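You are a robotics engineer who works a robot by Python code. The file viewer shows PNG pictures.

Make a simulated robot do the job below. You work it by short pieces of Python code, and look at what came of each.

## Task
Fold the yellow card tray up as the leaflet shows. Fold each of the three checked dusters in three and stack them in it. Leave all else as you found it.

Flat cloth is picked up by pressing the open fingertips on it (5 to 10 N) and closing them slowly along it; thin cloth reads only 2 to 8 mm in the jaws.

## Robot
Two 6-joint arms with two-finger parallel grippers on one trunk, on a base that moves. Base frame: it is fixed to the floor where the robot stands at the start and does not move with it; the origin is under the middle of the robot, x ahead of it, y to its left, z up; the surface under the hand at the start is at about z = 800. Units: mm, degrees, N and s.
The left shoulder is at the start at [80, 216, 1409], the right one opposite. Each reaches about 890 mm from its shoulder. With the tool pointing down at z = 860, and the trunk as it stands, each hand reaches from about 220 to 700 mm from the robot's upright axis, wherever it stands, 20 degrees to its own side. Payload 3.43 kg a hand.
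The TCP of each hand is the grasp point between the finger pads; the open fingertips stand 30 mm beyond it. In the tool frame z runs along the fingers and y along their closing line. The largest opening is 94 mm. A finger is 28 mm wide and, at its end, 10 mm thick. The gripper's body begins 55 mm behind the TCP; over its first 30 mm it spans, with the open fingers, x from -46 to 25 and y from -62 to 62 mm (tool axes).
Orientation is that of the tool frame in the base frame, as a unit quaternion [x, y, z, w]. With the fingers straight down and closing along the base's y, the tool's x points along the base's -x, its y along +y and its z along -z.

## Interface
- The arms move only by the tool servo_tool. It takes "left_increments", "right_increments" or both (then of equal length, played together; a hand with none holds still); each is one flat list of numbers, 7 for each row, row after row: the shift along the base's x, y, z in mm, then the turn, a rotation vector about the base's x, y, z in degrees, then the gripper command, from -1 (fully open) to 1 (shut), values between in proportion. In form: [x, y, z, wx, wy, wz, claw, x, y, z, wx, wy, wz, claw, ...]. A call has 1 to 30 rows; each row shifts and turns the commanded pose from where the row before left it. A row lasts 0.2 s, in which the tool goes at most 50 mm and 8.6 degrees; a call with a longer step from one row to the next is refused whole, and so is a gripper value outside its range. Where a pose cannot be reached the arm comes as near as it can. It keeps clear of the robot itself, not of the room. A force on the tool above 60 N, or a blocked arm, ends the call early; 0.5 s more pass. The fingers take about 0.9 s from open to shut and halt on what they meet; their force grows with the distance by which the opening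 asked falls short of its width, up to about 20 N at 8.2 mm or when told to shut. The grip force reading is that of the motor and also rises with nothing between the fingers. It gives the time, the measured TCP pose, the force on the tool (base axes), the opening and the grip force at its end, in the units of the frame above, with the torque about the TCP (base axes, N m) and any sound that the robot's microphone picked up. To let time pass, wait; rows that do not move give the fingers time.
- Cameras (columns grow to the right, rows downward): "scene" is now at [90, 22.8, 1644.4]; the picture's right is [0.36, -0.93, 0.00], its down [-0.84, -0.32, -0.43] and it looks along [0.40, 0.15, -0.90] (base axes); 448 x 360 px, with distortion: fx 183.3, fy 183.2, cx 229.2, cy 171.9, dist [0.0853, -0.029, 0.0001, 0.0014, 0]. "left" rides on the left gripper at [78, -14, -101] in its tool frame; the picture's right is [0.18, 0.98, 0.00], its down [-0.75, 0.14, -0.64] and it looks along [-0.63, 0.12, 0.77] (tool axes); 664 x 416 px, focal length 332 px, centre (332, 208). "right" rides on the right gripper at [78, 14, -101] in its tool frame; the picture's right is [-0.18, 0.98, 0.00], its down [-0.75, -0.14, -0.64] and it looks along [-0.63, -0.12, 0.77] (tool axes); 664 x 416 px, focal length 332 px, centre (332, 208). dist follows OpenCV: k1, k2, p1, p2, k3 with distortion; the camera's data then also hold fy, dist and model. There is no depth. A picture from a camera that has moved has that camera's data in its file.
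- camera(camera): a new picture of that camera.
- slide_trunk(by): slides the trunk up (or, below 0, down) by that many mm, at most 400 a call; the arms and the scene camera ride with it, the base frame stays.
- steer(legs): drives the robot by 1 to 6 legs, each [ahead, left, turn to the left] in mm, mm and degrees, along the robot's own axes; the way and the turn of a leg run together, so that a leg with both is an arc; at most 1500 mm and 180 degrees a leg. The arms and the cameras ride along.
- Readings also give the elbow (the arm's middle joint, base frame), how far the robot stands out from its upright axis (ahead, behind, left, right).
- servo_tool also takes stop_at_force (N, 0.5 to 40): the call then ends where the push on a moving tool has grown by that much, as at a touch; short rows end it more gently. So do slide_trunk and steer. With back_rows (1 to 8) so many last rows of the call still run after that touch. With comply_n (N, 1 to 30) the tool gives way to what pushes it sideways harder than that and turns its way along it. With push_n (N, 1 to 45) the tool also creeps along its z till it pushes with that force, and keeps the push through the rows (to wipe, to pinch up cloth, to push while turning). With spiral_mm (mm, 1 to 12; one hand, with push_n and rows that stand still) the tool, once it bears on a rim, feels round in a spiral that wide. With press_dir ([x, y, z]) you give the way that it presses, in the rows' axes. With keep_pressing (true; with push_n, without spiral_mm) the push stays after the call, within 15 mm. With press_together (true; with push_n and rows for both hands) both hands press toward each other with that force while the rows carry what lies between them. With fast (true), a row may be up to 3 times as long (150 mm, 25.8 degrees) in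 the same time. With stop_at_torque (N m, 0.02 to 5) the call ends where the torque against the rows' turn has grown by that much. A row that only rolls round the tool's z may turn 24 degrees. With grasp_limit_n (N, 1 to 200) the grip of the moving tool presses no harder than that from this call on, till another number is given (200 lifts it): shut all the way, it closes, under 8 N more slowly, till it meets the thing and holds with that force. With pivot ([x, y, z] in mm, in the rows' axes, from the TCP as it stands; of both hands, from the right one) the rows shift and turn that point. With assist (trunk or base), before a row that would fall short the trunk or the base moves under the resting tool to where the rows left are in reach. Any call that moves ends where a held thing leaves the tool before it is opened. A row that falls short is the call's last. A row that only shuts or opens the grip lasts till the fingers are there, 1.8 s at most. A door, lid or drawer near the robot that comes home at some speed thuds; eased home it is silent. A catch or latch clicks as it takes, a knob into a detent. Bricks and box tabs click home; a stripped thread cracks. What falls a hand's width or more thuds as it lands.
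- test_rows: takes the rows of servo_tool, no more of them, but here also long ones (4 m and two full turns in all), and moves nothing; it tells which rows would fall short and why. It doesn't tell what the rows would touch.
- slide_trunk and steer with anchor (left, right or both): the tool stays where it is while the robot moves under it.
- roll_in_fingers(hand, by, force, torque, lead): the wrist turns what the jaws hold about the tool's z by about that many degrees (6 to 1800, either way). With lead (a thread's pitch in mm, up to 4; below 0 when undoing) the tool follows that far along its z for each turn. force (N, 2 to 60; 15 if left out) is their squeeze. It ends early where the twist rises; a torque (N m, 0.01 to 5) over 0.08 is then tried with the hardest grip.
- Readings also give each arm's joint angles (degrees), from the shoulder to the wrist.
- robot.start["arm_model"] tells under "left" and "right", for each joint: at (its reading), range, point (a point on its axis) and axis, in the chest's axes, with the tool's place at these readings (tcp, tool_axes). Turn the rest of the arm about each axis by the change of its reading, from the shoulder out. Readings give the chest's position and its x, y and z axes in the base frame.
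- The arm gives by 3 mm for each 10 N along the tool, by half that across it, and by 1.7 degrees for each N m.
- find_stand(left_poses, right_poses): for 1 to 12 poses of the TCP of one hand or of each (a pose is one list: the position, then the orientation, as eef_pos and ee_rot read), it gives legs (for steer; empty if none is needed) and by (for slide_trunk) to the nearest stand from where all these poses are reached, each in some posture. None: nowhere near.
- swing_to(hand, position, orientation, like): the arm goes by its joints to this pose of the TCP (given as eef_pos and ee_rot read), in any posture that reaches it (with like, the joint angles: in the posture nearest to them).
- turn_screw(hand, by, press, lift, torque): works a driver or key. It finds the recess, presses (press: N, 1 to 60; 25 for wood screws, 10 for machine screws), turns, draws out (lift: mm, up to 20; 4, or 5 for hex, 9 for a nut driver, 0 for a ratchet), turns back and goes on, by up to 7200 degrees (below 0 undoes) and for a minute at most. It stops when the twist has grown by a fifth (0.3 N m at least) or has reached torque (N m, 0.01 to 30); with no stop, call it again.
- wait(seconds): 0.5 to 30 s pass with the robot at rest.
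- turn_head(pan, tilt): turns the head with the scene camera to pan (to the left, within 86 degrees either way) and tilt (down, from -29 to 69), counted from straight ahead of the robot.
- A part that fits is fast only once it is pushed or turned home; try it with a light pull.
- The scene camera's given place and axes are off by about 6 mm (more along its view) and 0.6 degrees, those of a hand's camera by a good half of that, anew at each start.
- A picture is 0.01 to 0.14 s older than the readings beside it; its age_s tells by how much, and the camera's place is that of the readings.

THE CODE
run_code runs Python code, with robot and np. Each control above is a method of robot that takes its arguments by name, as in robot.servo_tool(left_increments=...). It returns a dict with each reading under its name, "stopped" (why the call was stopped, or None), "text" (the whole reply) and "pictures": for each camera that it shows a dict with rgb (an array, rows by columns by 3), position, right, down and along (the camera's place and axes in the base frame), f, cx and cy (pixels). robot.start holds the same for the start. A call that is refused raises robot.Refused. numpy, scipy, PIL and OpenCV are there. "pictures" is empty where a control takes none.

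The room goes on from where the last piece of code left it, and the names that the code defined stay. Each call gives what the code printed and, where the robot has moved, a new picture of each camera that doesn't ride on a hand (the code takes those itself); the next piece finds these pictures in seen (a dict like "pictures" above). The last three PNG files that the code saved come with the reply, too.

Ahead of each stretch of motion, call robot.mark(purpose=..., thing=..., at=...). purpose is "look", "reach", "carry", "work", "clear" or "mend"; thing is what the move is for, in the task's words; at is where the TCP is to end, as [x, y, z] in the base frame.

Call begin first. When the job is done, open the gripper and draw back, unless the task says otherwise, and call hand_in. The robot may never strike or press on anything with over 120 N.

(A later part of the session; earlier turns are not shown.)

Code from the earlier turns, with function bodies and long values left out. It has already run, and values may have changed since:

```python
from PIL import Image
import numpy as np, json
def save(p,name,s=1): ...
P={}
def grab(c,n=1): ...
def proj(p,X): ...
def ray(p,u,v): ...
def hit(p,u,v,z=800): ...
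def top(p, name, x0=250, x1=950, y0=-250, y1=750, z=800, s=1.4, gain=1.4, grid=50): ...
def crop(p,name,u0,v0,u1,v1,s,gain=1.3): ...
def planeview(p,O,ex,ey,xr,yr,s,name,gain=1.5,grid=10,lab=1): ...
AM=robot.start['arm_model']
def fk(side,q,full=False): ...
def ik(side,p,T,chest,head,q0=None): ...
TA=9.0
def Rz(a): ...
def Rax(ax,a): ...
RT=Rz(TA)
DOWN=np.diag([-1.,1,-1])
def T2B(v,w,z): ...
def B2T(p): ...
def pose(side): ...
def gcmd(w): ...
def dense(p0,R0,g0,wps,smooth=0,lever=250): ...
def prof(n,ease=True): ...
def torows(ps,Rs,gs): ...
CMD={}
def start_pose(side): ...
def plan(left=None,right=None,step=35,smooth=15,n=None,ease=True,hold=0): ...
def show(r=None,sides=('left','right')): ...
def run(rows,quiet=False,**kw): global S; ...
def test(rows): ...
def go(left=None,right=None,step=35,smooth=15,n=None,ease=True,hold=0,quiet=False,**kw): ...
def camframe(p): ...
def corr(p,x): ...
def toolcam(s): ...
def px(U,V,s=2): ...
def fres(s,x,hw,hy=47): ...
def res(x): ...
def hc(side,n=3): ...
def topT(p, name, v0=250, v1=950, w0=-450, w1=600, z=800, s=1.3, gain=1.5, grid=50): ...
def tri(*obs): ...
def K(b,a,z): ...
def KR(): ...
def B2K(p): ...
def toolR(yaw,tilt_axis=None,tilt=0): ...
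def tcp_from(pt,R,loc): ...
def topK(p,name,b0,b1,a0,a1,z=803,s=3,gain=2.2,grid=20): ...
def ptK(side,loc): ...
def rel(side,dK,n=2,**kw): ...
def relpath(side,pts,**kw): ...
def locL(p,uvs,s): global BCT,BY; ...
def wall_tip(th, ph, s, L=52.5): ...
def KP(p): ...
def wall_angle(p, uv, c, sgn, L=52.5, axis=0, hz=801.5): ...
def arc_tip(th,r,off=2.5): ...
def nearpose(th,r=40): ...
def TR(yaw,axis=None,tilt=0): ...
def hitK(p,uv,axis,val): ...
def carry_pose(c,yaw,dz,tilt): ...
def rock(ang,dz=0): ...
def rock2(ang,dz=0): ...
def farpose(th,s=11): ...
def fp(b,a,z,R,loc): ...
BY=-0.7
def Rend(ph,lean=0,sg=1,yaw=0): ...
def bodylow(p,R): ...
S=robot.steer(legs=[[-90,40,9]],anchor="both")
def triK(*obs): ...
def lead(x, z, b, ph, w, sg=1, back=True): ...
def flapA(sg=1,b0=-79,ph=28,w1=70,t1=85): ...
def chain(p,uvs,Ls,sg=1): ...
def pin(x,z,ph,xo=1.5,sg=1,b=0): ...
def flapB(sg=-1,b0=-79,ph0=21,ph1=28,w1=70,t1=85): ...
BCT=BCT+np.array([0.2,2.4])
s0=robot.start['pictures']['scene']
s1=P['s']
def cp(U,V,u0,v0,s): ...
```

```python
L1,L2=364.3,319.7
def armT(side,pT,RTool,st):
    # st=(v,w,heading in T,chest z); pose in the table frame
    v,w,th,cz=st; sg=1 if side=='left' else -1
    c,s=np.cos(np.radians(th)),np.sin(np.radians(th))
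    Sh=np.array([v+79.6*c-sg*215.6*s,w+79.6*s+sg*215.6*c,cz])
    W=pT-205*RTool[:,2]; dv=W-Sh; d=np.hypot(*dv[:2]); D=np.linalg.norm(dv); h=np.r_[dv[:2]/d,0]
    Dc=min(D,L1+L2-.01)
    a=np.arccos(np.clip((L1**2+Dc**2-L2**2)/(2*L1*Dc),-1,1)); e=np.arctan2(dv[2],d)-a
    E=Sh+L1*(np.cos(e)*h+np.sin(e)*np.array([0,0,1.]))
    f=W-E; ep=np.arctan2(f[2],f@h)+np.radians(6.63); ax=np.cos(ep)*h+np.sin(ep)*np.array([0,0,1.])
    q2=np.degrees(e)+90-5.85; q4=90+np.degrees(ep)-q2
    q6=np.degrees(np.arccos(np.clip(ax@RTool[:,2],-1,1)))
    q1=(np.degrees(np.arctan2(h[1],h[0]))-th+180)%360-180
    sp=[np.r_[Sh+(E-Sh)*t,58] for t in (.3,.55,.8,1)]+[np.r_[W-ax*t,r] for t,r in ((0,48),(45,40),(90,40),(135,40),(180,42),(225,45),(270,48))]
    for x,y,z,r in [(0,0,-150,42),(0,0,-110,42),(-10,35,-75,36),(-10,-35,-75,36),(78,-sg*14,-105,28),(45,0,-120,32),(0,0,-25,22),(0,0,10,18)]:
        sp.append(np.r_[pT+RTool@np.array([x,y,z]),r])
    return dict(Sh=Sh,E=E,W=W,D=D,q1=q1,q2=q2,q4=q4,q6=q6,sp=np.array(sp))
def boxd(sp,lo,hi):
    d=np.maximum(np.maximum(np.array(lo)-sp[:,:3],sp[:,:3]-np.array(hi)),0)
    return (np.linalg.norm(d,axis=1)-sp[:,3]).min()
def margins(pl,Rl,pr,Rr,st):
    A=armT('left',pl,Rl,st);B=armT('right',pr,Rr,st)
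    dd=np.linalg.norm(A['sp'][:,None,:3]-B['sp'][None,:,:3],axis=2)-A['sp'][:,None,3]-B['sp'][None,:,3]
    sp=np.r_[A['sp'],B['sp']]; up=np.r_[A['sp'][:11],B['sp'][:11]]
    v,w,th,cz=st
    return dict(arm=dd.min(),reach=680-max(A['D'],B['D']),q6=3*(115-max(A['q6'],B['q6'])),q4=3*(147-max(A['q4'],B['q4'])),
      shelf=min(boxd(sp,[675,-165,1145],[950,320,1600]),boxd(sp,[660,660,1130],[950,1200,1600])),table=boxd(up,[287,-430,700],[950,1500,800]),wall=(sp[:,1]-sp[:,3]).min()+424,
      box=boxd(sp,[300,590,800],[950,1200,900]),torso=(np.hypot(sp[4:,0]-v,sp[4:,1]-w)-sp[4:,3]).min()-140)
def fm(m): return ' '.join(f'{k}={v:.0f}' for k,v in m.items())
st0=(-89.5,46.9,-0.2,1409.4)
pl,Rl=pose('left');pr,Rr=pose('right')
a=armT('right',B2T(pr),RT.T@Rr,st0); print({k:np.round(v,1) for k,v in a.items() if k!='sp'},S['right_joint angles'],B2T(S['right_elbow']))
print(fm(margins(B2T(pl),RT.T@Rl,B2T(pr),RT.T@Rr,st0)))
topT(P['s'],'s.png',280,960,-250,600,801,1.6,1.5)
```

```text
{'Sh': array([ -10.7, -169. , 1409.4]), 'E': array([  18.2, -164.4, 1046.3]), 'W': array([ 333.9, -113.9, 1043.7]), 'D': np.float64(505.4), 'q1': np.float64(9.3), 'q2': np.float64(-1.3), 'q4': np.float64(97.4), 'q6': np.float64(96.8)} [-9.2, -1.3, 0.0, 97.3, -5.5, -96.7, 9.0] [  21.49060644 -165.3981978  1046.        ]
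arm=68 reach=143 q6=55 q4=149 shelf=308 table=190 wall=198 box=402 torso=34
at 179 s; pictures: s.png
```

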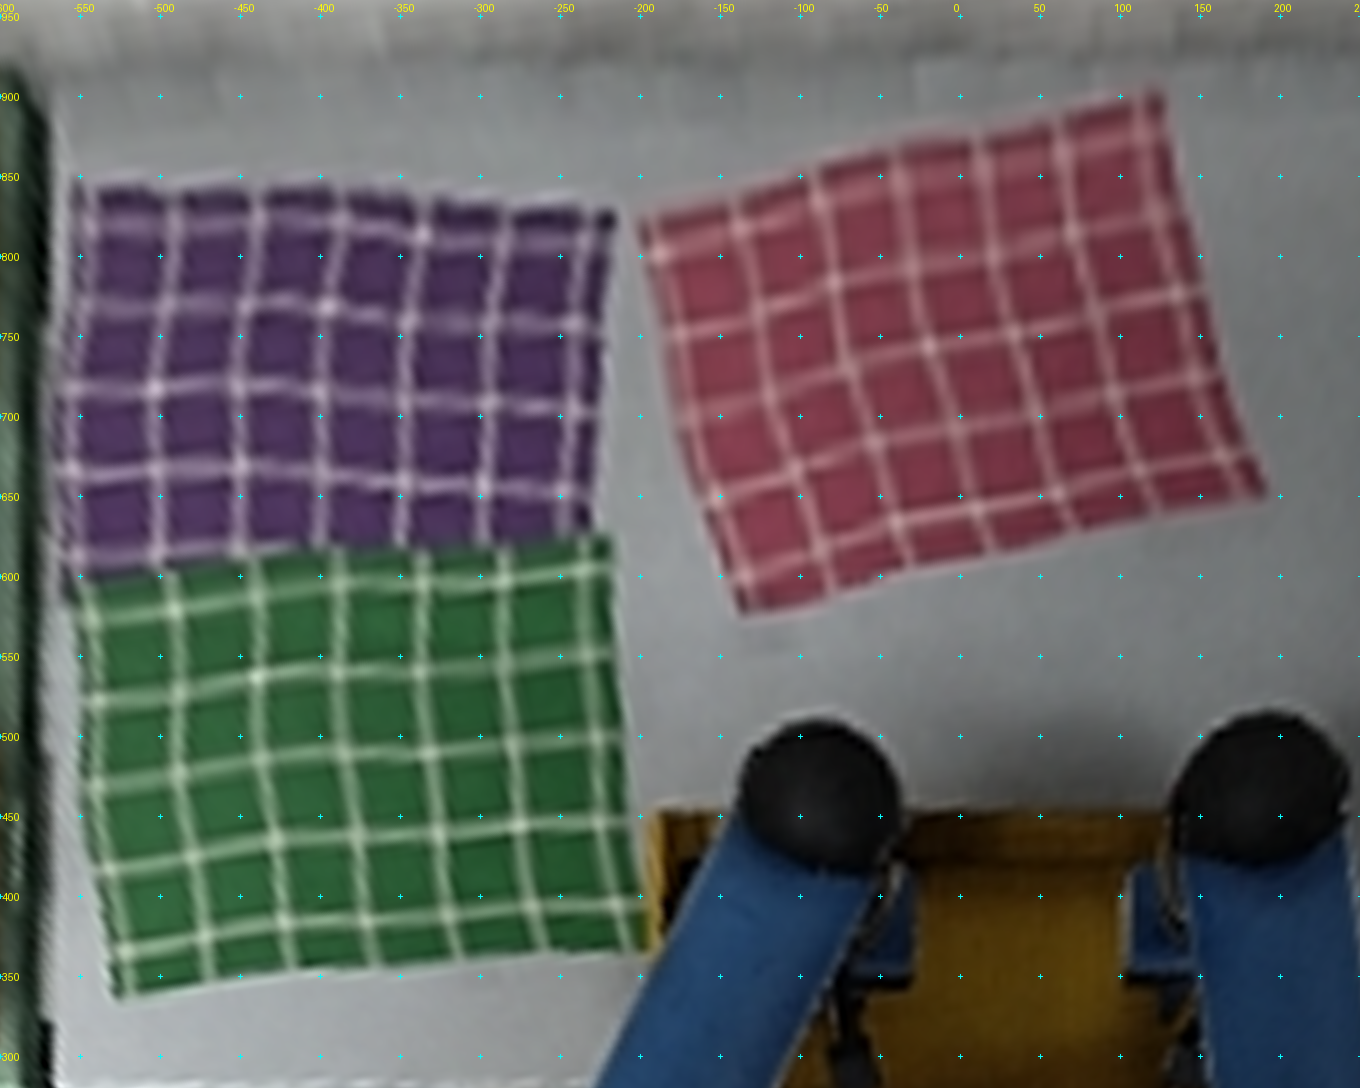

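```python
def RH(yaw,lean=0,tilt=0):
    # table frame; yaw of the pinch line from +v; lean: fingers point along the line (about closing axis); tilt: about the line
    return Rz(yaw)@Rax([1,0,0],tilt)@Rax([0,1,0],-lean)@DOWN
DU={'green':(np.array([396,325.]),np.array([594,341.]),'right'),'purple':(np.array([614,353.]),np.array([810,342.]),'right'),'red':(np.array([642,51.]),np.array([832,100.]),'left')}
def pinchposes(nm,lean=(0,0),far=None,z=801):
    n,f,fs=DU[nm]; fs=far or fs; yaw=np.degrees(np.arctan2(*(f-n)[::-1]))
    Rn,Rf=RH(yaw,lean[0]),RH(yaw,lean[1])
    N=(np.r_[n,z]-30*Rn[:,2],Rn);F=(np.r_[f,z]-30*Rf[:,2],Rf)
    return (N+F) if fs=='right' else (F+N)
import itertools
def score(m): return min(m['arm']-15,m['reach'],m['q6'],m['q4'],m['shelf']-15,m['table']-15,m['wall']-10,m['box']-20,m['torso']+10)
res={}
for nm,far in [('green','right'),('green','left'),('purple','right'),('purple','left'),('red','left'),('red','right')]:
  for lean in (0,12):
    best=[]
    a=pinchposes(nm,(lean,lean),far)
    for v,w,th,cz in itertools.product((-90,-40,10,50),range(-60,380,60),range(-50,56,10),(1409,1310,1210)):
        m=margins(*a,(v,w,th,cz)); best.append((score(m),(v,w,th,cz),m))
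    best.sort(key=lambda x:-x[0]); res[nm,far,lean]=best
    print(nm,far,lean); [print('   ',round(b[0]),b[1],fm(b[2])) for b in best[:3]]
```

```text
green right 0
    37 (50, 60, 40, 1409) arm=52 reach=37 q6=69 q4=199 shelf=89 table=188 wall=360 box=177 torso=53
    36 (10, 0, 50, 1310) arm=51 reach=59 q6=38 q4=215 shelf=89 table=155 wall=342 box=177 torso=66
    33 (50, 60, 50, 1409) arm=48 reach=68 q6=77 q4=227 shelf=89 table=188 wall=386 box=177 torso=52
green right 12
    30 (-40, -60, 50, 1210) arm=45 reach=53 q6=34 q4=195 shelf=126 table=112 wall=296 box=179 torso=71
    30 (-40, 0, 50, 1310) arm=45 reach=59 q6=76 q4=217 shelf=126 table=153 wall=341 box=179 torso=66
    30 (10, -60, 50, 1310) arm=45 reach=44 q6=66 q4=194 shelf=126 table=166 wall=291 box=179 torso=61
green left 0
    7 (50, 360, 10, 1409) arm=22 reach=7 q6=61 q4=122 shelf=89 table=182 wall=506 box=177 torso=33
    5 (50, 360, -10, 1310) arm=20 reach=127 q6=8 q4=111 shelf=89 table=114 wall=508 box=78 torso=18
    5 (50, 360, 0, 1310) arm=20 reach=92 q6=6 q4=92 shelf=89 table=115 wall=513 box=92 torso=29
green left 12
    10 (50, 360, -10, 1409) arm=25 reach=100 q6=93 q4=140 shelf=126 table=181 wall=499 box=126 torso=22
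    9 (10, 360, 10, 1409) arm=24 reach=10 q6=95 q4=121 shelf=126 table=183 wall=500 box=179 torso=34
    9 (50, 360, 0, 1310) arm=24 reach=125 q6=39 q4=75 shelf=126 table=113 wall=493 box=73 torso=33
purple right 0
    4 (50, 120, 40, 1210) arm=22 reach=4 q6=57 q4=322 shelf=63 table=160 wall=424 box=167 torso=95
    -3 (50, 180, 40, 1210) arm=12 reach=14 q6=42 q4=292 shelf=63 table=137 wall=473 box=167 torso=93
    -3 (50, 180, 30, 1210) arm=13 reach=-3 q6=29 q4=265 shelf=57 table=117 wall=448 box=167 torso=88
purple right 12
    19 (50, 60, 50, 1210) arm=38 reach=19 q6=65 q4=278 shelf=69 table=123 wall=401 box=165 torso=91
    16 (50, 120, 40, 1210) arm=31 reach=41 q6=61 q4=253 shelf=69 table=105 wall=421 box=165 torso=83
    8 (10, 120, 40, 1210) arm=24 reach=8 q6=88 q4=308 shelf=69 table=146 wall=424 box=165 torso=92
purple left 0
    -33 (50, 360, -20, 1310) arm=-18 reach=-17 q6=84 q4=321 shelf=54 table=188 wall=528 box=167 torso=16
    -42 (50, 300, -10, 1310) arm=-27 reach=-37 q6=74 q4=300 shelf=50 table=187 wall=479 box=167 torso=21
    -45 (10, 300, -20, 1310) arm=-30 reach=-40 q6=121 q4=402 shelf=47 table=188 wall=479 box=167 torso=11
purple left 12
    -19 (50, 300, -20, 1409) arm=2 reach=-19 q6=182 q4=402 shelf=42 table=183 wall=481 box=165 torso=4
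    -24 (50, 360, -20, 1409) arm=7 reach=-24 q6=162 q4=354 shelf=50 table=183 wall=529 box=165 torso=13
    -27 (50, 360, -10, 1310) arm=-12 reach=-11 q6=75 q4=224 shelf=63 table=133 wall=526 box=165 torso=24
red left 0
    10 (50, 180, -30, 1210) arm=25 reach=11 q6=54 q4=315 shelf=61 table=155 wall=334 box=336 torso=21
    -2 (50, 120, -30, 1210) arm=13 reach=7 q6=45 q4=297 shelf=61 table=141 wall=284 box=361 torso=12
    -5 (50, 120, -20, 1210) arm=16 reach=-5 q6=34 q4=275 shelf=44 table=124 wall=279 box=373 torso=26
red left 12
    28 (50, 300, -40, 1210) arm=43 reach=28 q6=72 q4=293 shelf=66 table=135 wall=402 box=275 torso=25
    22 (50, 240, -30, 1210) arm=43 reach=22 q6=56 q4=243 shelf=66 table=98 wall=383 box=294 torso=29
    20 (50, 240, -40, 1210) arm=35 reach=32 q6=55 q4=258 shelf=66 table=109 wall=392 box=298 torso=17
red right 0
    -45 (50, 0, 30, 1310) arm=-30 reach=-30 q6=122 q4=402 shelf=18 table=188 wall=257 box=418 torso=93
    -48 (50, 60, 30, 1310) arm=-33 reach=-47 q6=121 q4=402 shelf=17 table=188 wall=309 box=418 torso=99
    -50 (50, 60, 20, 1310) arm=-35 reach=-43 q6=121 q4=402 shelf=20 table=188 wall=283 box=418 torso=85
red right 12
    -33 (50, -60, 30, 1310) arm=-18 reach=-10 q6=113 q4=311 shelf=33 table=183 wall=206 box=423 torso=85
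    -40 (50, 0, 30, 1409) arm=-3 reach=-40 q6=179 q4=402 shelf=14 table=183 wall=255 box=423 torso=86
    -41 (50, 0, 20, 1310) arm=-26 reach=-21 q6=96 q4=280 shelf=36 table=170 wall=232 box=413 torso=77
at 179 s; pictures: none, as the robot has not moved
```

```python
ims=[]
for k,p in P.items():
    if k.startswith('s'): continue
    out=[]
    for z in (500,700,800,900,1000):
        X=T2B(-89.5+100,47,z); d=X-p['position']
        if d@p['along']>30:
            uv=proj(p,X)
            if -20<uv[0]<684 and -20<uv[1]<330: out.append(z)
    if out: print(k,out,np.round(B2T(p['position']))); ims.append(k)
if ims:
    sel=ims[-6:]
    W=np.zeros((416*3,664*2,3))
    for i,k in enumerate(sel): W[(i//2)*416:(i//2+1)*416,(i%2)*664:(i%2+1)*664]=P[k]['rgb']
    Image.fromarray(np.clip(W*1.3,0,255).astype(np.uint8)).save('w.png'); print(sel)
```

```text
r2 [500] [ 553. -254.  977.]
r10 [500] [ 309. -226.  953.]
r11 [500] [ 368. -221.  955.]
r12 [500] [ 376. -220.  943.]
l9 [500] [ 276.  296. 1062.]
r14 [500, 700, 800] [ 496. -222.  945.]
r15 [500, 700, 800] [ 475. -222.  942.]
r16 [500, 700] [ 351. -222.  964.]
r17 [500] [ 402. -370.  934.]
r18 [500] [ 344. -283.  939.]
r19 [500, 700, 800] [ 301. -360. 1009.]
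r20 [500] [ 331. -234.  927.]
l14 [500] [ 426.  187. 1014.]
l16 [500, 700, 800] [ 220.  180. 1021.]
r21 [500] [ 331. -235.  927.]
r22 [500, 700] [ 321. -333.  972.]
['r19', 'r20', 'l14', 'l16', 'r21', 'r22']
at 179 s; pictures: w.png
```

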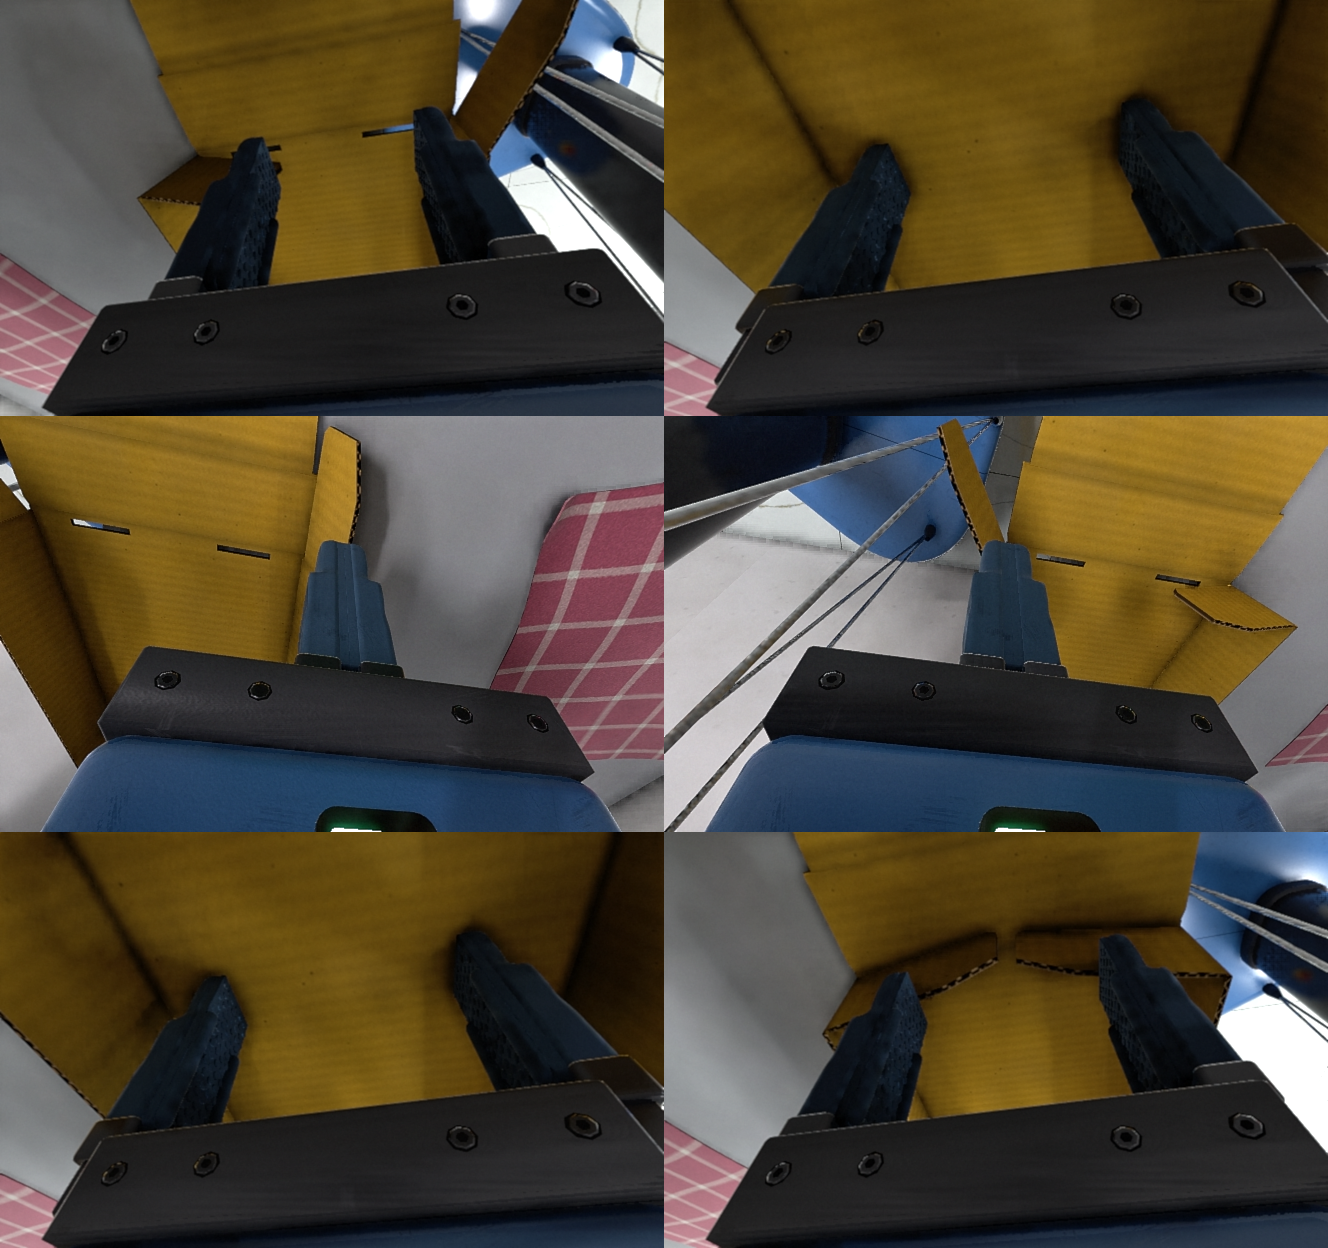

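```python
def pair(c,yaw,lean,tilt,half,far):
    # c: mid point between the fingertips (table frame)
    R=RH(yaw,lean,tilt); u=Rz(yaw)@np.array([1.,0,0])
    N=(np.array(c)-half*u-30*R[:,2],R);F=(np.array(c)+half*u-30*R[:,2],R)
    return (N+F) if far=='right' else (F+N)
def laypose(tr,b,z,tau,far,lean=10,half=98):
    c=np.r_[tr[:2],0]+Rz(tr[2])@np.array([b,0,z]); s=1 if far=='right' else -1
    return pair(c,tr[2]-90*s,lean,tau*s,half,far)
def layscore(tr,st,verbose=False):
    out=1e9
    for far in ('right','left'):
        for b,z,tau in [(-60,1070,35),(65,915,20),(-40,812,20)]:
            m=margins(*laypose(tr,b,z,tau,far),st); out=min(out,score(m))
            if verbose: print(far,b,z,fm(m))
    return out
best=[]
a=pinchposes('red',(10,10),'left')
for v,w,th in itertools.product((50,70),(120,160,200,240),(-20,-25,-30,-35)):
    sp,czp=max((score(margins(*a,(v,w,th,cz))),cz) for cz in (1190,1220,1250,1280))
    if sp<8: continue
    for tv,tw,ty in itertools.product((420,450,470),(-120,-80,-40,0),(0,-10,-20)):
        ext=90*np.cos(np.radians(ty))+167*abs(np.sin(np.radians(ty)))
        if tv-ext<297 or tv+ext>590: continue
        sl=layscore((tv,tw,ty),(v,w,th,1500))
        best.append((min(sp,sl)+.2*max(sp,sl),sp,sl,(v,w,th,czp),(tv,tw,ty)))
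best.sort(key=lambda x:-x[0])
for b in best[:14]: print(np.round(b[:3]),b[3],b[4])
b=best[0]; layscore(b[4],b[3][:3]+(1500,),True)
```

```text
[24. 20. 20.] (70, 160, -20, 1220) (470, 0, -10)
[24. 21. 19.] (50, 200, -25, 1190) (470, 0, -10)
[22. 18. 24.] (50, 160, -20, 1190) (470, 0, -10)
[22. 18. 21.] (50, 160, -20, 1190) (470, -40, -10)
[22. 18. 20.] (50, 160, -20, 1190) (450, 0, -10)
[21. 24. 17.] (50, 200, -30, 1220) (470, 0, -10)
[21. 22. 17.] (50, 240, -30, 1190) (470, -120, -10)
[21. 21. 17.] (50, 200, -25, 1190) (470, -40, -10)
[20. 21. 16.] (50, 200, -25, 1190) (470, -80, -10)
[20. 21. 16.] (50, 200, -25, 1190) (470, -120, -10)
[20. 16. 19.] (50, 160, -25, 1220) (470, -40, -10)
[19. 16. 17.] (50, 160, -25, 1220) (470, 0, -10)
[19. 16. 17.] (50, 160, -25, 1220) (470, -80, -10)
[19. 16. 16.] (50, 160, -25, 1220) (470, -120, -10)
right -60 1070 arm=43 reach=364 q6=81 q4=20 shelf=241 table=307 wall=274 box=268 torso=33
right 65 915 arm=43 reach=155 q6=111 q4=139 shelf=137 table=257 wall=289 box=300 torso=32
right -40 812 arm=43 reach=136 q6=159 q4=166 shelf=272 table=181 wall=293 box=273 torso=33
left -60 1070 arm=43 reach=329 q6=21 q4=21 shelf=244 table=287 wall=225 box=277 torso=12
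left 65 915 arm=43 reach=158 q6=87 q4=159 shelf=139 table=259 wall=199 box=323 torso=35
left -40 812 arm=43 reach=124 q6=124 q4=174 shelf=285 table=181 wall=217 box=296 torso=28
at 179 s; pictures: none, as the robot has not moved
```

```python
def stand():
    x,y,h=S['robot x, y, heading']; c=B2T(np.array(S['chest position'])); ax=np.array(S['chest axes'])[0]
    return (c[0],c[1],np.degrees(np.arctan2(ax[1],ax[0]))-TA,c[2])
def via(pT,R,stA,stB):
    # pose that, held still in the robot's frame while it goes from stA to stB, becomes (pT,R); table frame
    Rr=Rz(stA[2]-stB[2]); p=Rr@(np.array(pT)-[stB[0],stB[1],stB[3]])+[stA[0],stA[1],stA[3]]
    return p,Rr@R
def TB(p,R,w=None): return (RT@np.array(p),RT@R,w)
def leg(stA,stB):
    th=np.radians(stB[2]-stA[2]); d=(Rz(-stA[2])@np.array([stB[0]-stA[0],stB[1]-stA[1],0]))[:2]
    if abs(th)>1e-3:
        V=np.array([[np.sin(th),-(1-np.cos(th))],[1-np.cos(th),np.sin(th)]])/th; d=np.linalg.solve(V,d)
    return [float(d[0]),float(d[1]),float(np.degrees(th))]
A1=(50,60,45,1409.4); st0=stand(); print(np.round(st0,1),leg(st0,A1))
g=pinchposes('green',(0,0),z=895); print(fm(margins(*pinchposes('green',(0,0)),A1))); print(fm(margins(*g,A1)))
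rl=via(g[0],g[1],st0,A1); rr=via(g[2],g[3],st0,A1); print(np.round(rl[0]),np.round(rr[0]))
pl,Rl=pose('left'); pr,Rr=pose('right')
kr=B2K(pr); Rk=KR().T@Rr
oldK=(BCT.copy(),BY)
BCT=np.array([450.,-40.]); BY=-10.
pr2=K(*kr); Rr2=KR()@Rk
CMD['left']=(pl+[0,0,-9.5],Rl); CMD['right']=(pr+[0,0,-8.2],Rr)
rowsL=plan(left=[(pl+[0,0,70],Rl,30),TB(*rl,56)],n=12,smooth=12)['left']
CMD['right']=(pr+[0,0,-.6],Rr)
rowsR=plan(right=[(pr2+[0,0,-.6],Rr2,0)],n=10,smooth=0)['right']
rowsR=np.r_[[[0,0,4.,0,0,0,1],[0,0,3.6,0,0,0,1]],rowsR]
CMD.clear()
rows={'left':rowsL,'right':rowsR}; print(np.round(rowsL[:,:3].cumsum(0),0).tolist()); t=test(rows)
if 'every row' in t['text']:
    robot.mark(purpose='carry',thing='yellow card tray (slide it fully onto the table)',at=[float(x) for x in pr2])
    run(rows)
    P['l']=hc('left'); P['r']=hc('right'); P['s']=grab('scene',6)
    crop(P['l'],'l.png',0,0,664,416,1.6,1.6); crop(P['r'],'r.png',0,0,664,416,1.6,1.6); topT(P['s'],'s.png',250,700,-330,300,803,2,1.8)
```

```text
[ -91.    47.5   -0.1 1409.3] [138.64457652439236, -43.36156122771473, 45.14711422932829]
arm=50 reach=52 q6=72 q4=212 shelf=89 table=188 wall=373 box=177 torso=55
arm=52 reach=103 q6=23 q4=165 shelf=37 table=223 wall=372 box=200 torso=54
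[341. -11. 925.] [ 492. -140.  925.]
[[0.0, 0.0, 8.0], [0.0, 0.0, 25.0], [0.0, -0.0, 50.0], [0.0, -2.0, 73.0], [2.0, -12.0, 82.0], [5.0, -25.0, 85.0], [8.0, -39.0, 89.0], [11.0, -52.0, 92.0], [14.0, -66.0, 95.0], [17.0, -80.0, 98.0], [19.0, -89.0, 100.0], [20.0, -93.0, 101.0]]
12 rows: every row is in reach
left T [340.5  -9.2 924.6] tip [340.5  -8.7 894.6] F [-0.6 -0.5  0.4] w 55.1 gf 0.1 q [-38.2, 14.7, 0.0, 93.0, -0.7, -108.2, -2.4]
right T [ 423.1 -200.2  839.2] tip [ 422.5 -203.1  809.4] F [-1.9  0.3  4.9] w 14.8 gf 18.1 q [1.3, 12.6, 0.0, 80.3, -5.6, -93.9, 7.7]
clock: 181.9 | left joints allow a turn about the tool's z of: [170.0, -170.0] | right joints allow a turn about the tool's z of: [160.0, -180.0] | stopped: None
at 182 s; pictures: scene, l.png, r.png, s.png
```

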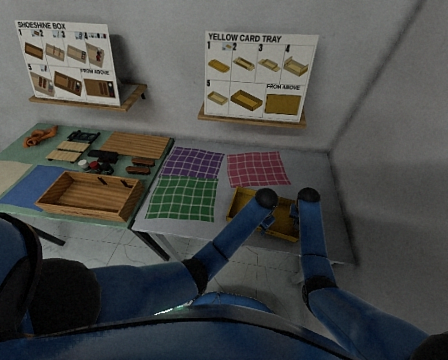

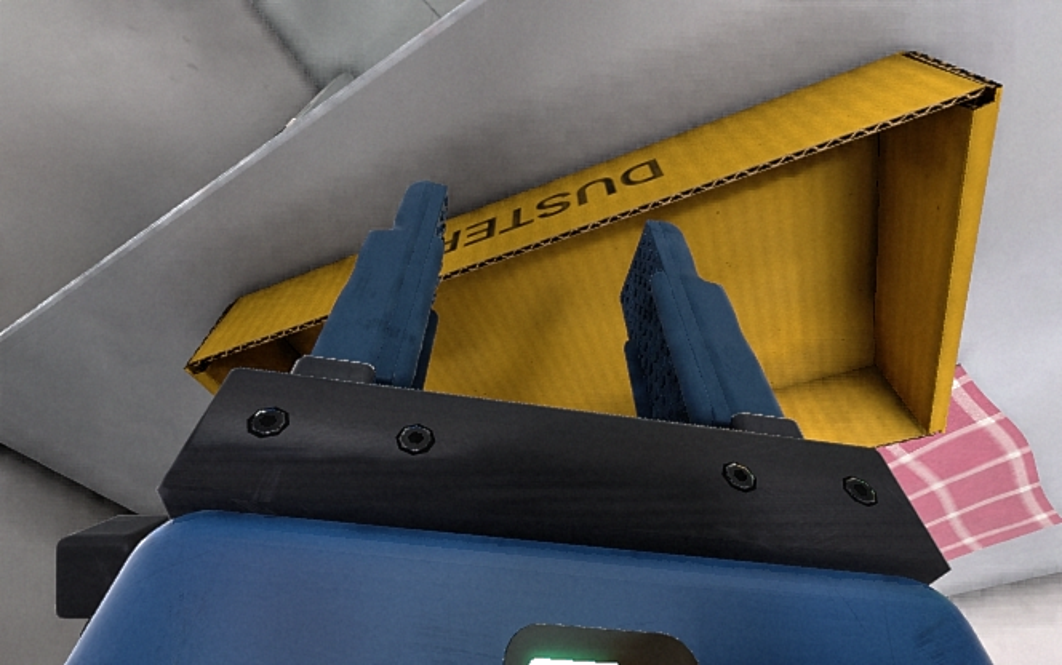

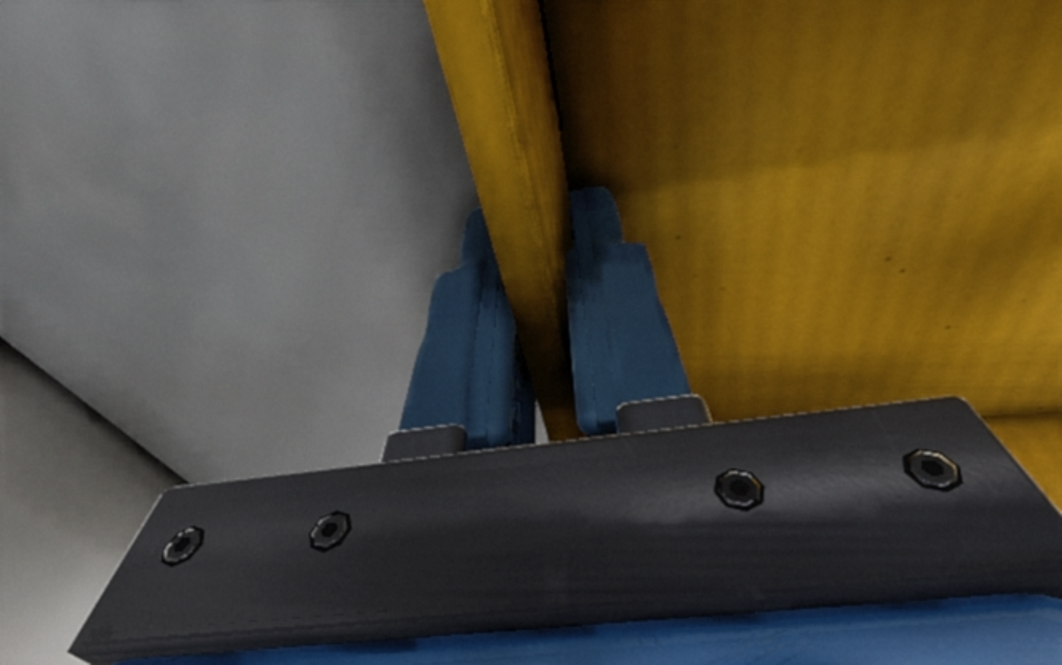

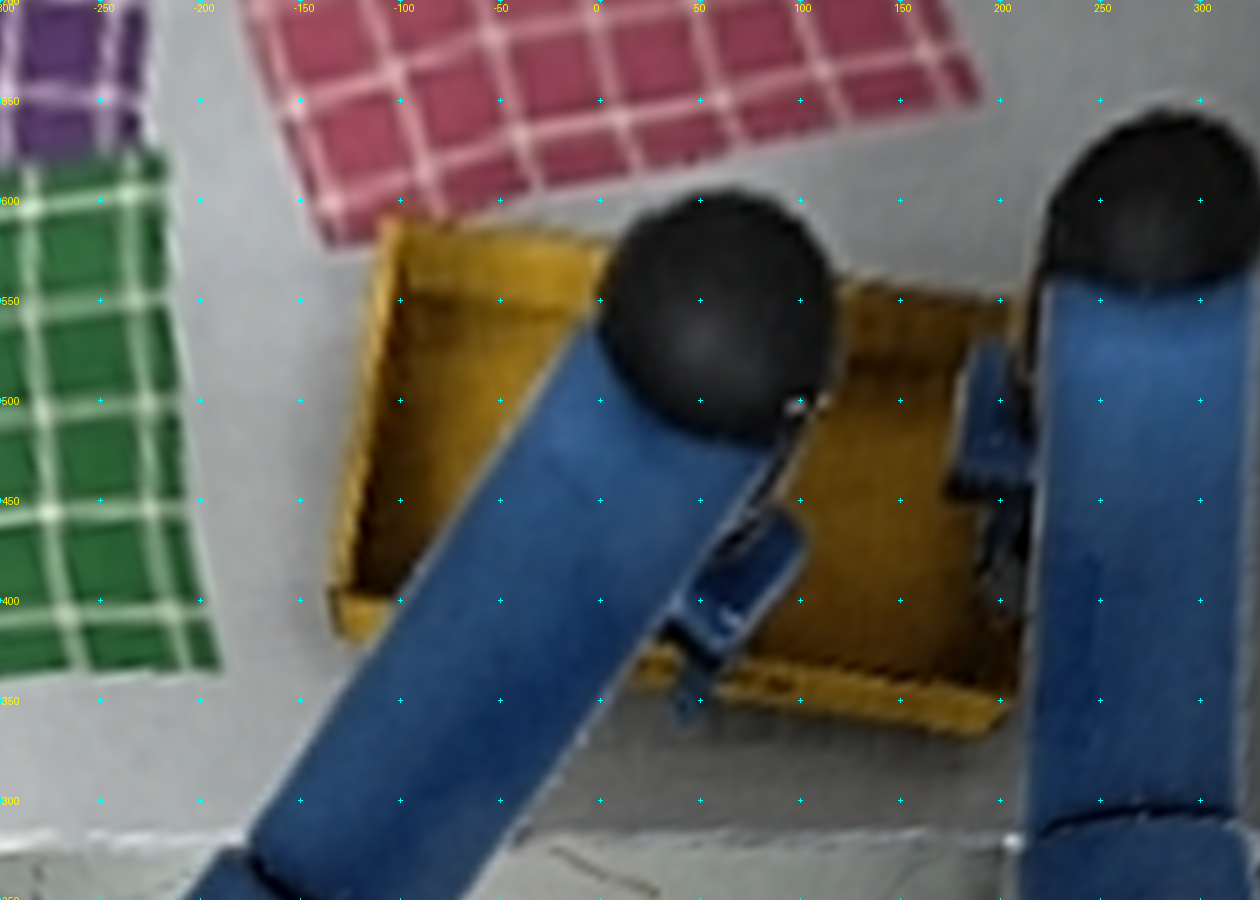

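```python
pr,Rr=pose('right'); st0=stand()
g=pinchposes('green',(0,0),z=882); rr=via(g[2],g[3],st0,A1)
kr=B2K(pr)
rows=plan(right=[(K(kr[0],kr[1]-1,846),Rr,30),(K(kr[0],kr[1]+1,900),Rend(-3,0,-1),30),TB(rr[0]+[-35,-28,3],RH(-28),48),TB(*rr,56)],step=30,smooth=8)
rows['right']=np.r_[[[0,0,0,0,0,0,gcmd(30)]],rows['right']]
t=test(rows)
if 'every row' in t['text']:
    robot.mark(purpose='clear',thing='yellow card tray (let go)',at=[float(x) for x in RT@rr[0]])
    run(rows)
    P['r']=hc('right'); P['l']=hc('left'); P['s']=grab('scene',6); P['tl']=P['l']; P['tr']=P['r']
    crop(P['r'],'r.png',0,0,664,416,1.6,1.6); topK(P['l'],'l.png',-130,130,-200,200,803,3,1.6)
```

```text
10 rows: every row is in reach
right T [ 495.9 -142.1  909.7] tip [ 495.6 -142.3  879.7] F [-0.7 -0.8  1.1] w 55.1 gf 0.1 q [-3.5, 25.0, 0.0, 75.0, -0.4, -100.6, 44.9]
clock: 185.6 | right joints allow a turn about the tool's z of: [120.0, -210.0] | stopped: None
at 186 s; pictures: scene, r.png, l.png
```

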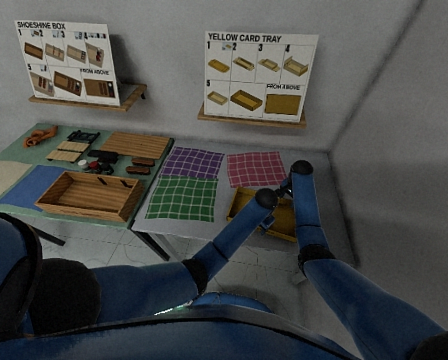

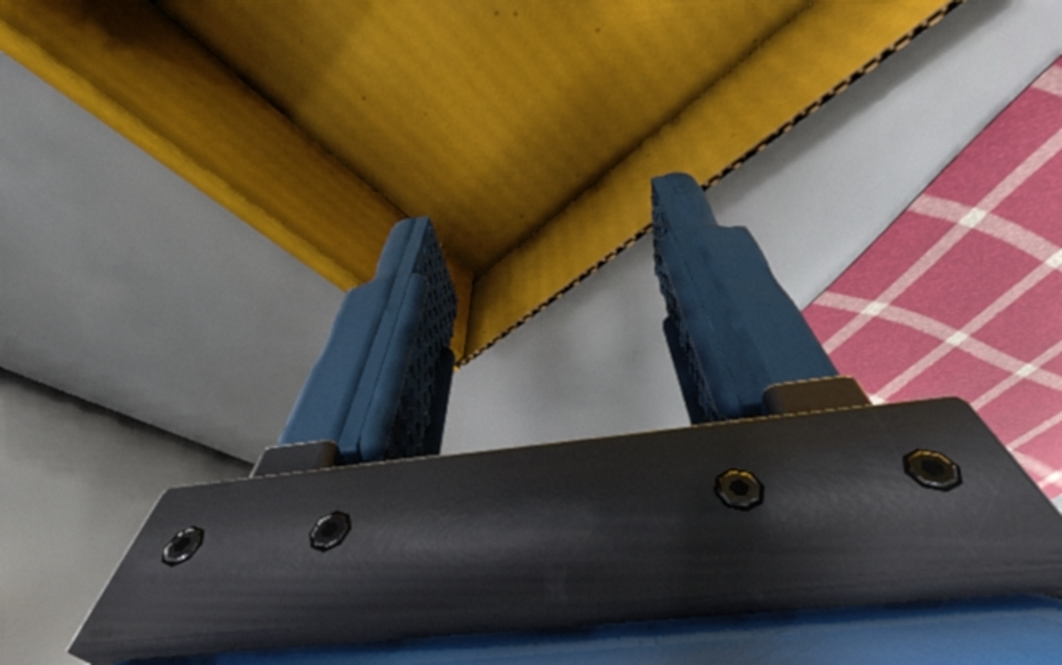

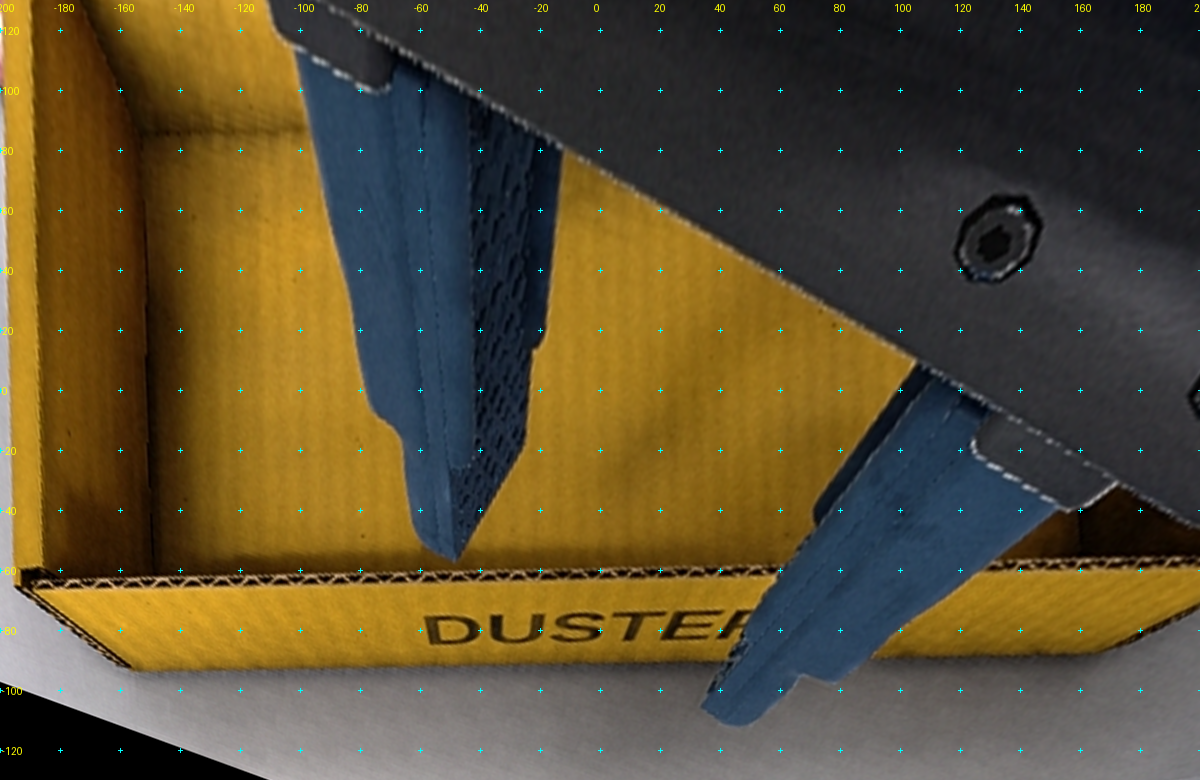

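```python
BCT=BCT+np.array([-.8,-4.4]); BY=-8.9
st0=stand(); lg=leg(st0,A1); print(lg)
robot.mark(purpose='reach',thing='green checked duster',at=[float(x) for x in T2B(594,341,910)])
S=robot.steer(legs=[lg]); show(); print(np.round(stand(),1),S['robot x, y, heading'])
P['r']=hc('right'); P['l']=hc('left'); P['s']=grab('scene',6)
topT(P['l'],'l.png',290,640,150,560,802,2.5,1.4,20); topT(P['r'],'r.png',450,860,130,560,802,2.5,1.4,20)
```

```text
[134.8348215944209, -39.95115851081767, 45.14711422932829]
left T [387.1 326.9 923.6] tip [386.8 327.1 893.6] F [ 0.9 -0.7 -0.1] w 55.1 gf 0.0 q [-38.1, 14.7, 0.0, 93.0, -0.6, -108.2, -2.3]
right T [590.7 345.  909.1] tip [590.7 344.6 879.1] F [-0.1 -0.8  2.4] w 55.1 gf 0.0 q [-3.4, 25.0, 0.0, 74.9, -0.5, -100.6, 44.7]
clock: 187.9 | stopped: None
[  49.6   60.4   45.5 1409.1] [38.2, 64.0, 54.6]
at 188 s; pictures: scene, l.png, r.png
```

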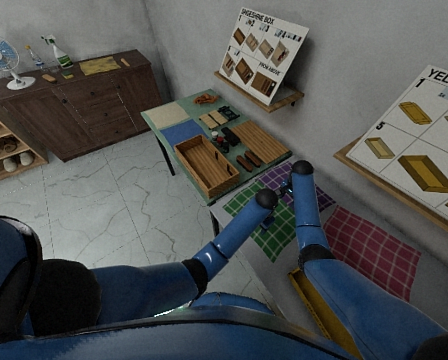

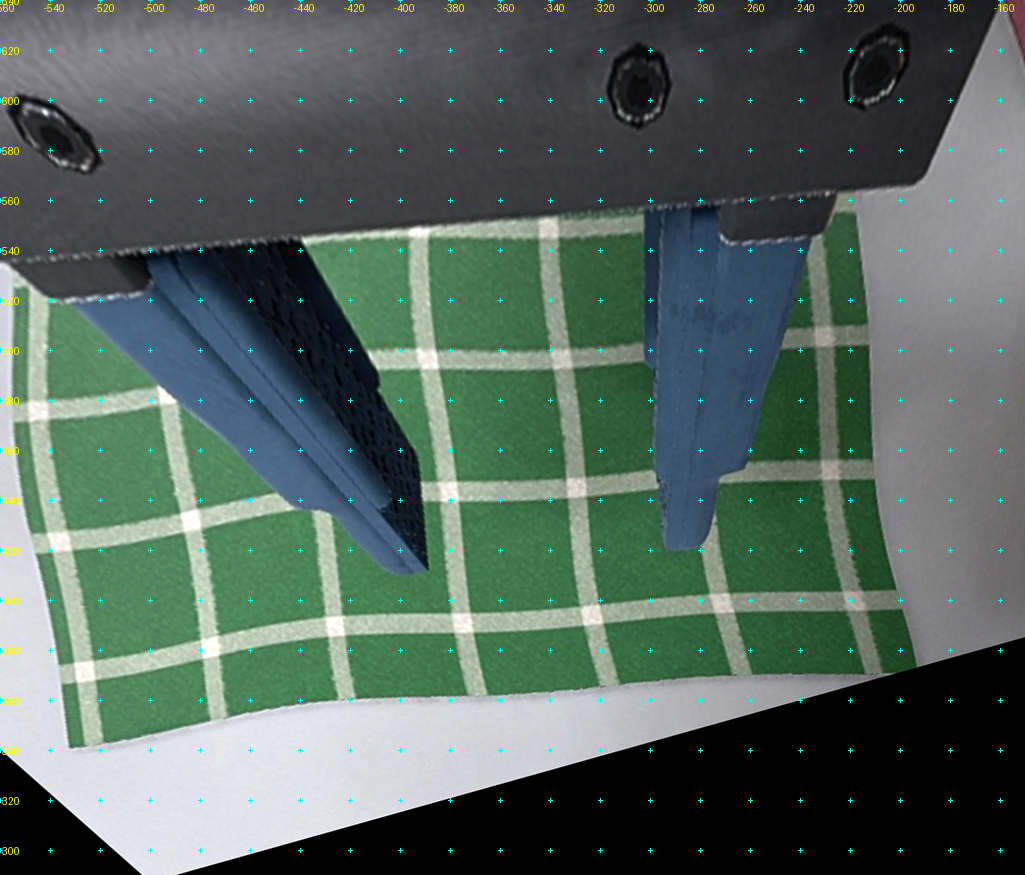

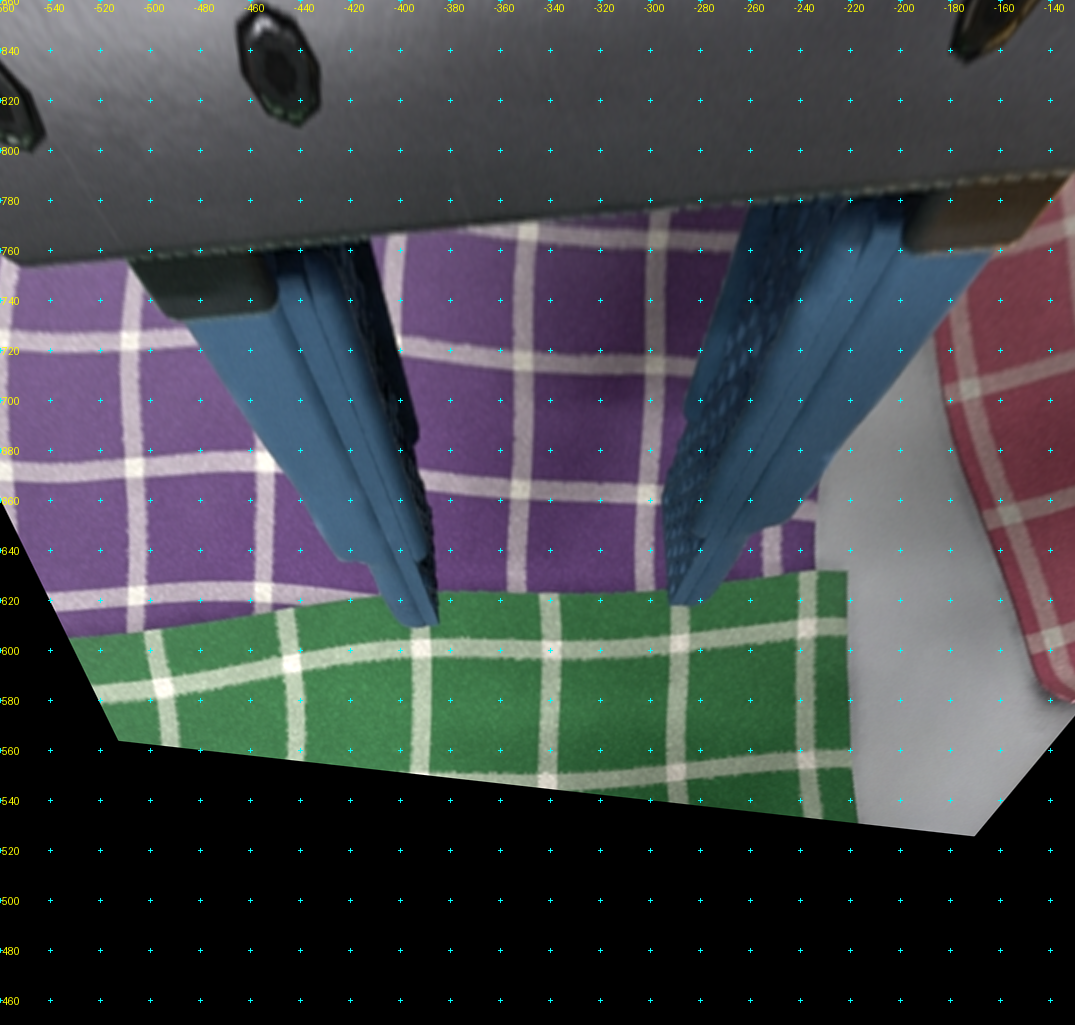

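```python
DU['green']=(np.array([387,312.5]),np.array([565,327.5]),'right')
g=pinchposes('green',(0,0),z=803.5); print(fm(margins(*g,stand())))
up=np.array([0,0,14.])
rows=plan(left=[TB(g[0]+up,g[1],56),TB(g[0],g[1],56)],right=[TB(g[2]+up,g[3],56),TB(g[2],g[3],56)],step=26,smooth=8); t=test(rows)
if 'every row' in t['text']:
    robot.mark(purpose='reach',thing='green checked duster',at=[float(x) for x in RT@g[2]])
    run(rows)
    st=lambda w,n: np.tile([0,0,0,0,0,0,gcmd(w)],(n,1))
    run({'left':st(56,2),'right':st(56,2)},push_n=8)
    P['r']=hc('right'); P['l']=hc('left')
    crop(P['l'],'l.png',0,0,664,416,1.6,1.4); crop(P['r'],'r.png',0,0,664,416,1.6,1.4)
```

```text
arm=32 reach=79 q6=69 q4=205 shelf=105 table=190 wall=368 box=191 torso=47
6 rows: every row is in reach
left T [386.5 311.9 833.8] tip [386.5 311.9 803.8] F [ 0.3  0.6 -0.2] w 55.1 gf 0.0 q [-39.6, 13.3, 0.0, 78.7, 0.0, -92.0, -1.0]
right T [564.9 326.2 833.7] tip [564.9 326.2 803.7] F [0.3 0.6 2.5] w 55.1 gf 0.1 q [-4.2, 19.6, 0.0, 69.6, 0.0, -89.2, 45.1]
clock: 189.7 | left joints allow a turn about the tool's z of: [170.0, -170.0] | right joints allow a turn about the tool's z of: [120.0, -210.0] | stopped: None
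left T [386.4 311.2 831.6] tip [386.4 311.2 801.6] F [-1.6  0.6 11.2] w 55.1 gf 0.0 q [-39.7, 13.5, 0.0, 77.9, 0.0, -91.4, -1.0]
right T [564.2 325.7 831.9] tip [564.3 325.7 801.9] F [1.5 1.3 4.5] w 55.1 gf 0.1 q [-4.2, 19.7, 0.0, 69.0, -0.1, -88.7, 45.1]
clock: 190.6 | left joints allow a turn about the tool's z of: [170.0, -170.0] | right joints allow a turn about the tool's z of: [120.0, -210.0] | stopped: None
at 191 s; pictures: scene, l.png, r.png
```

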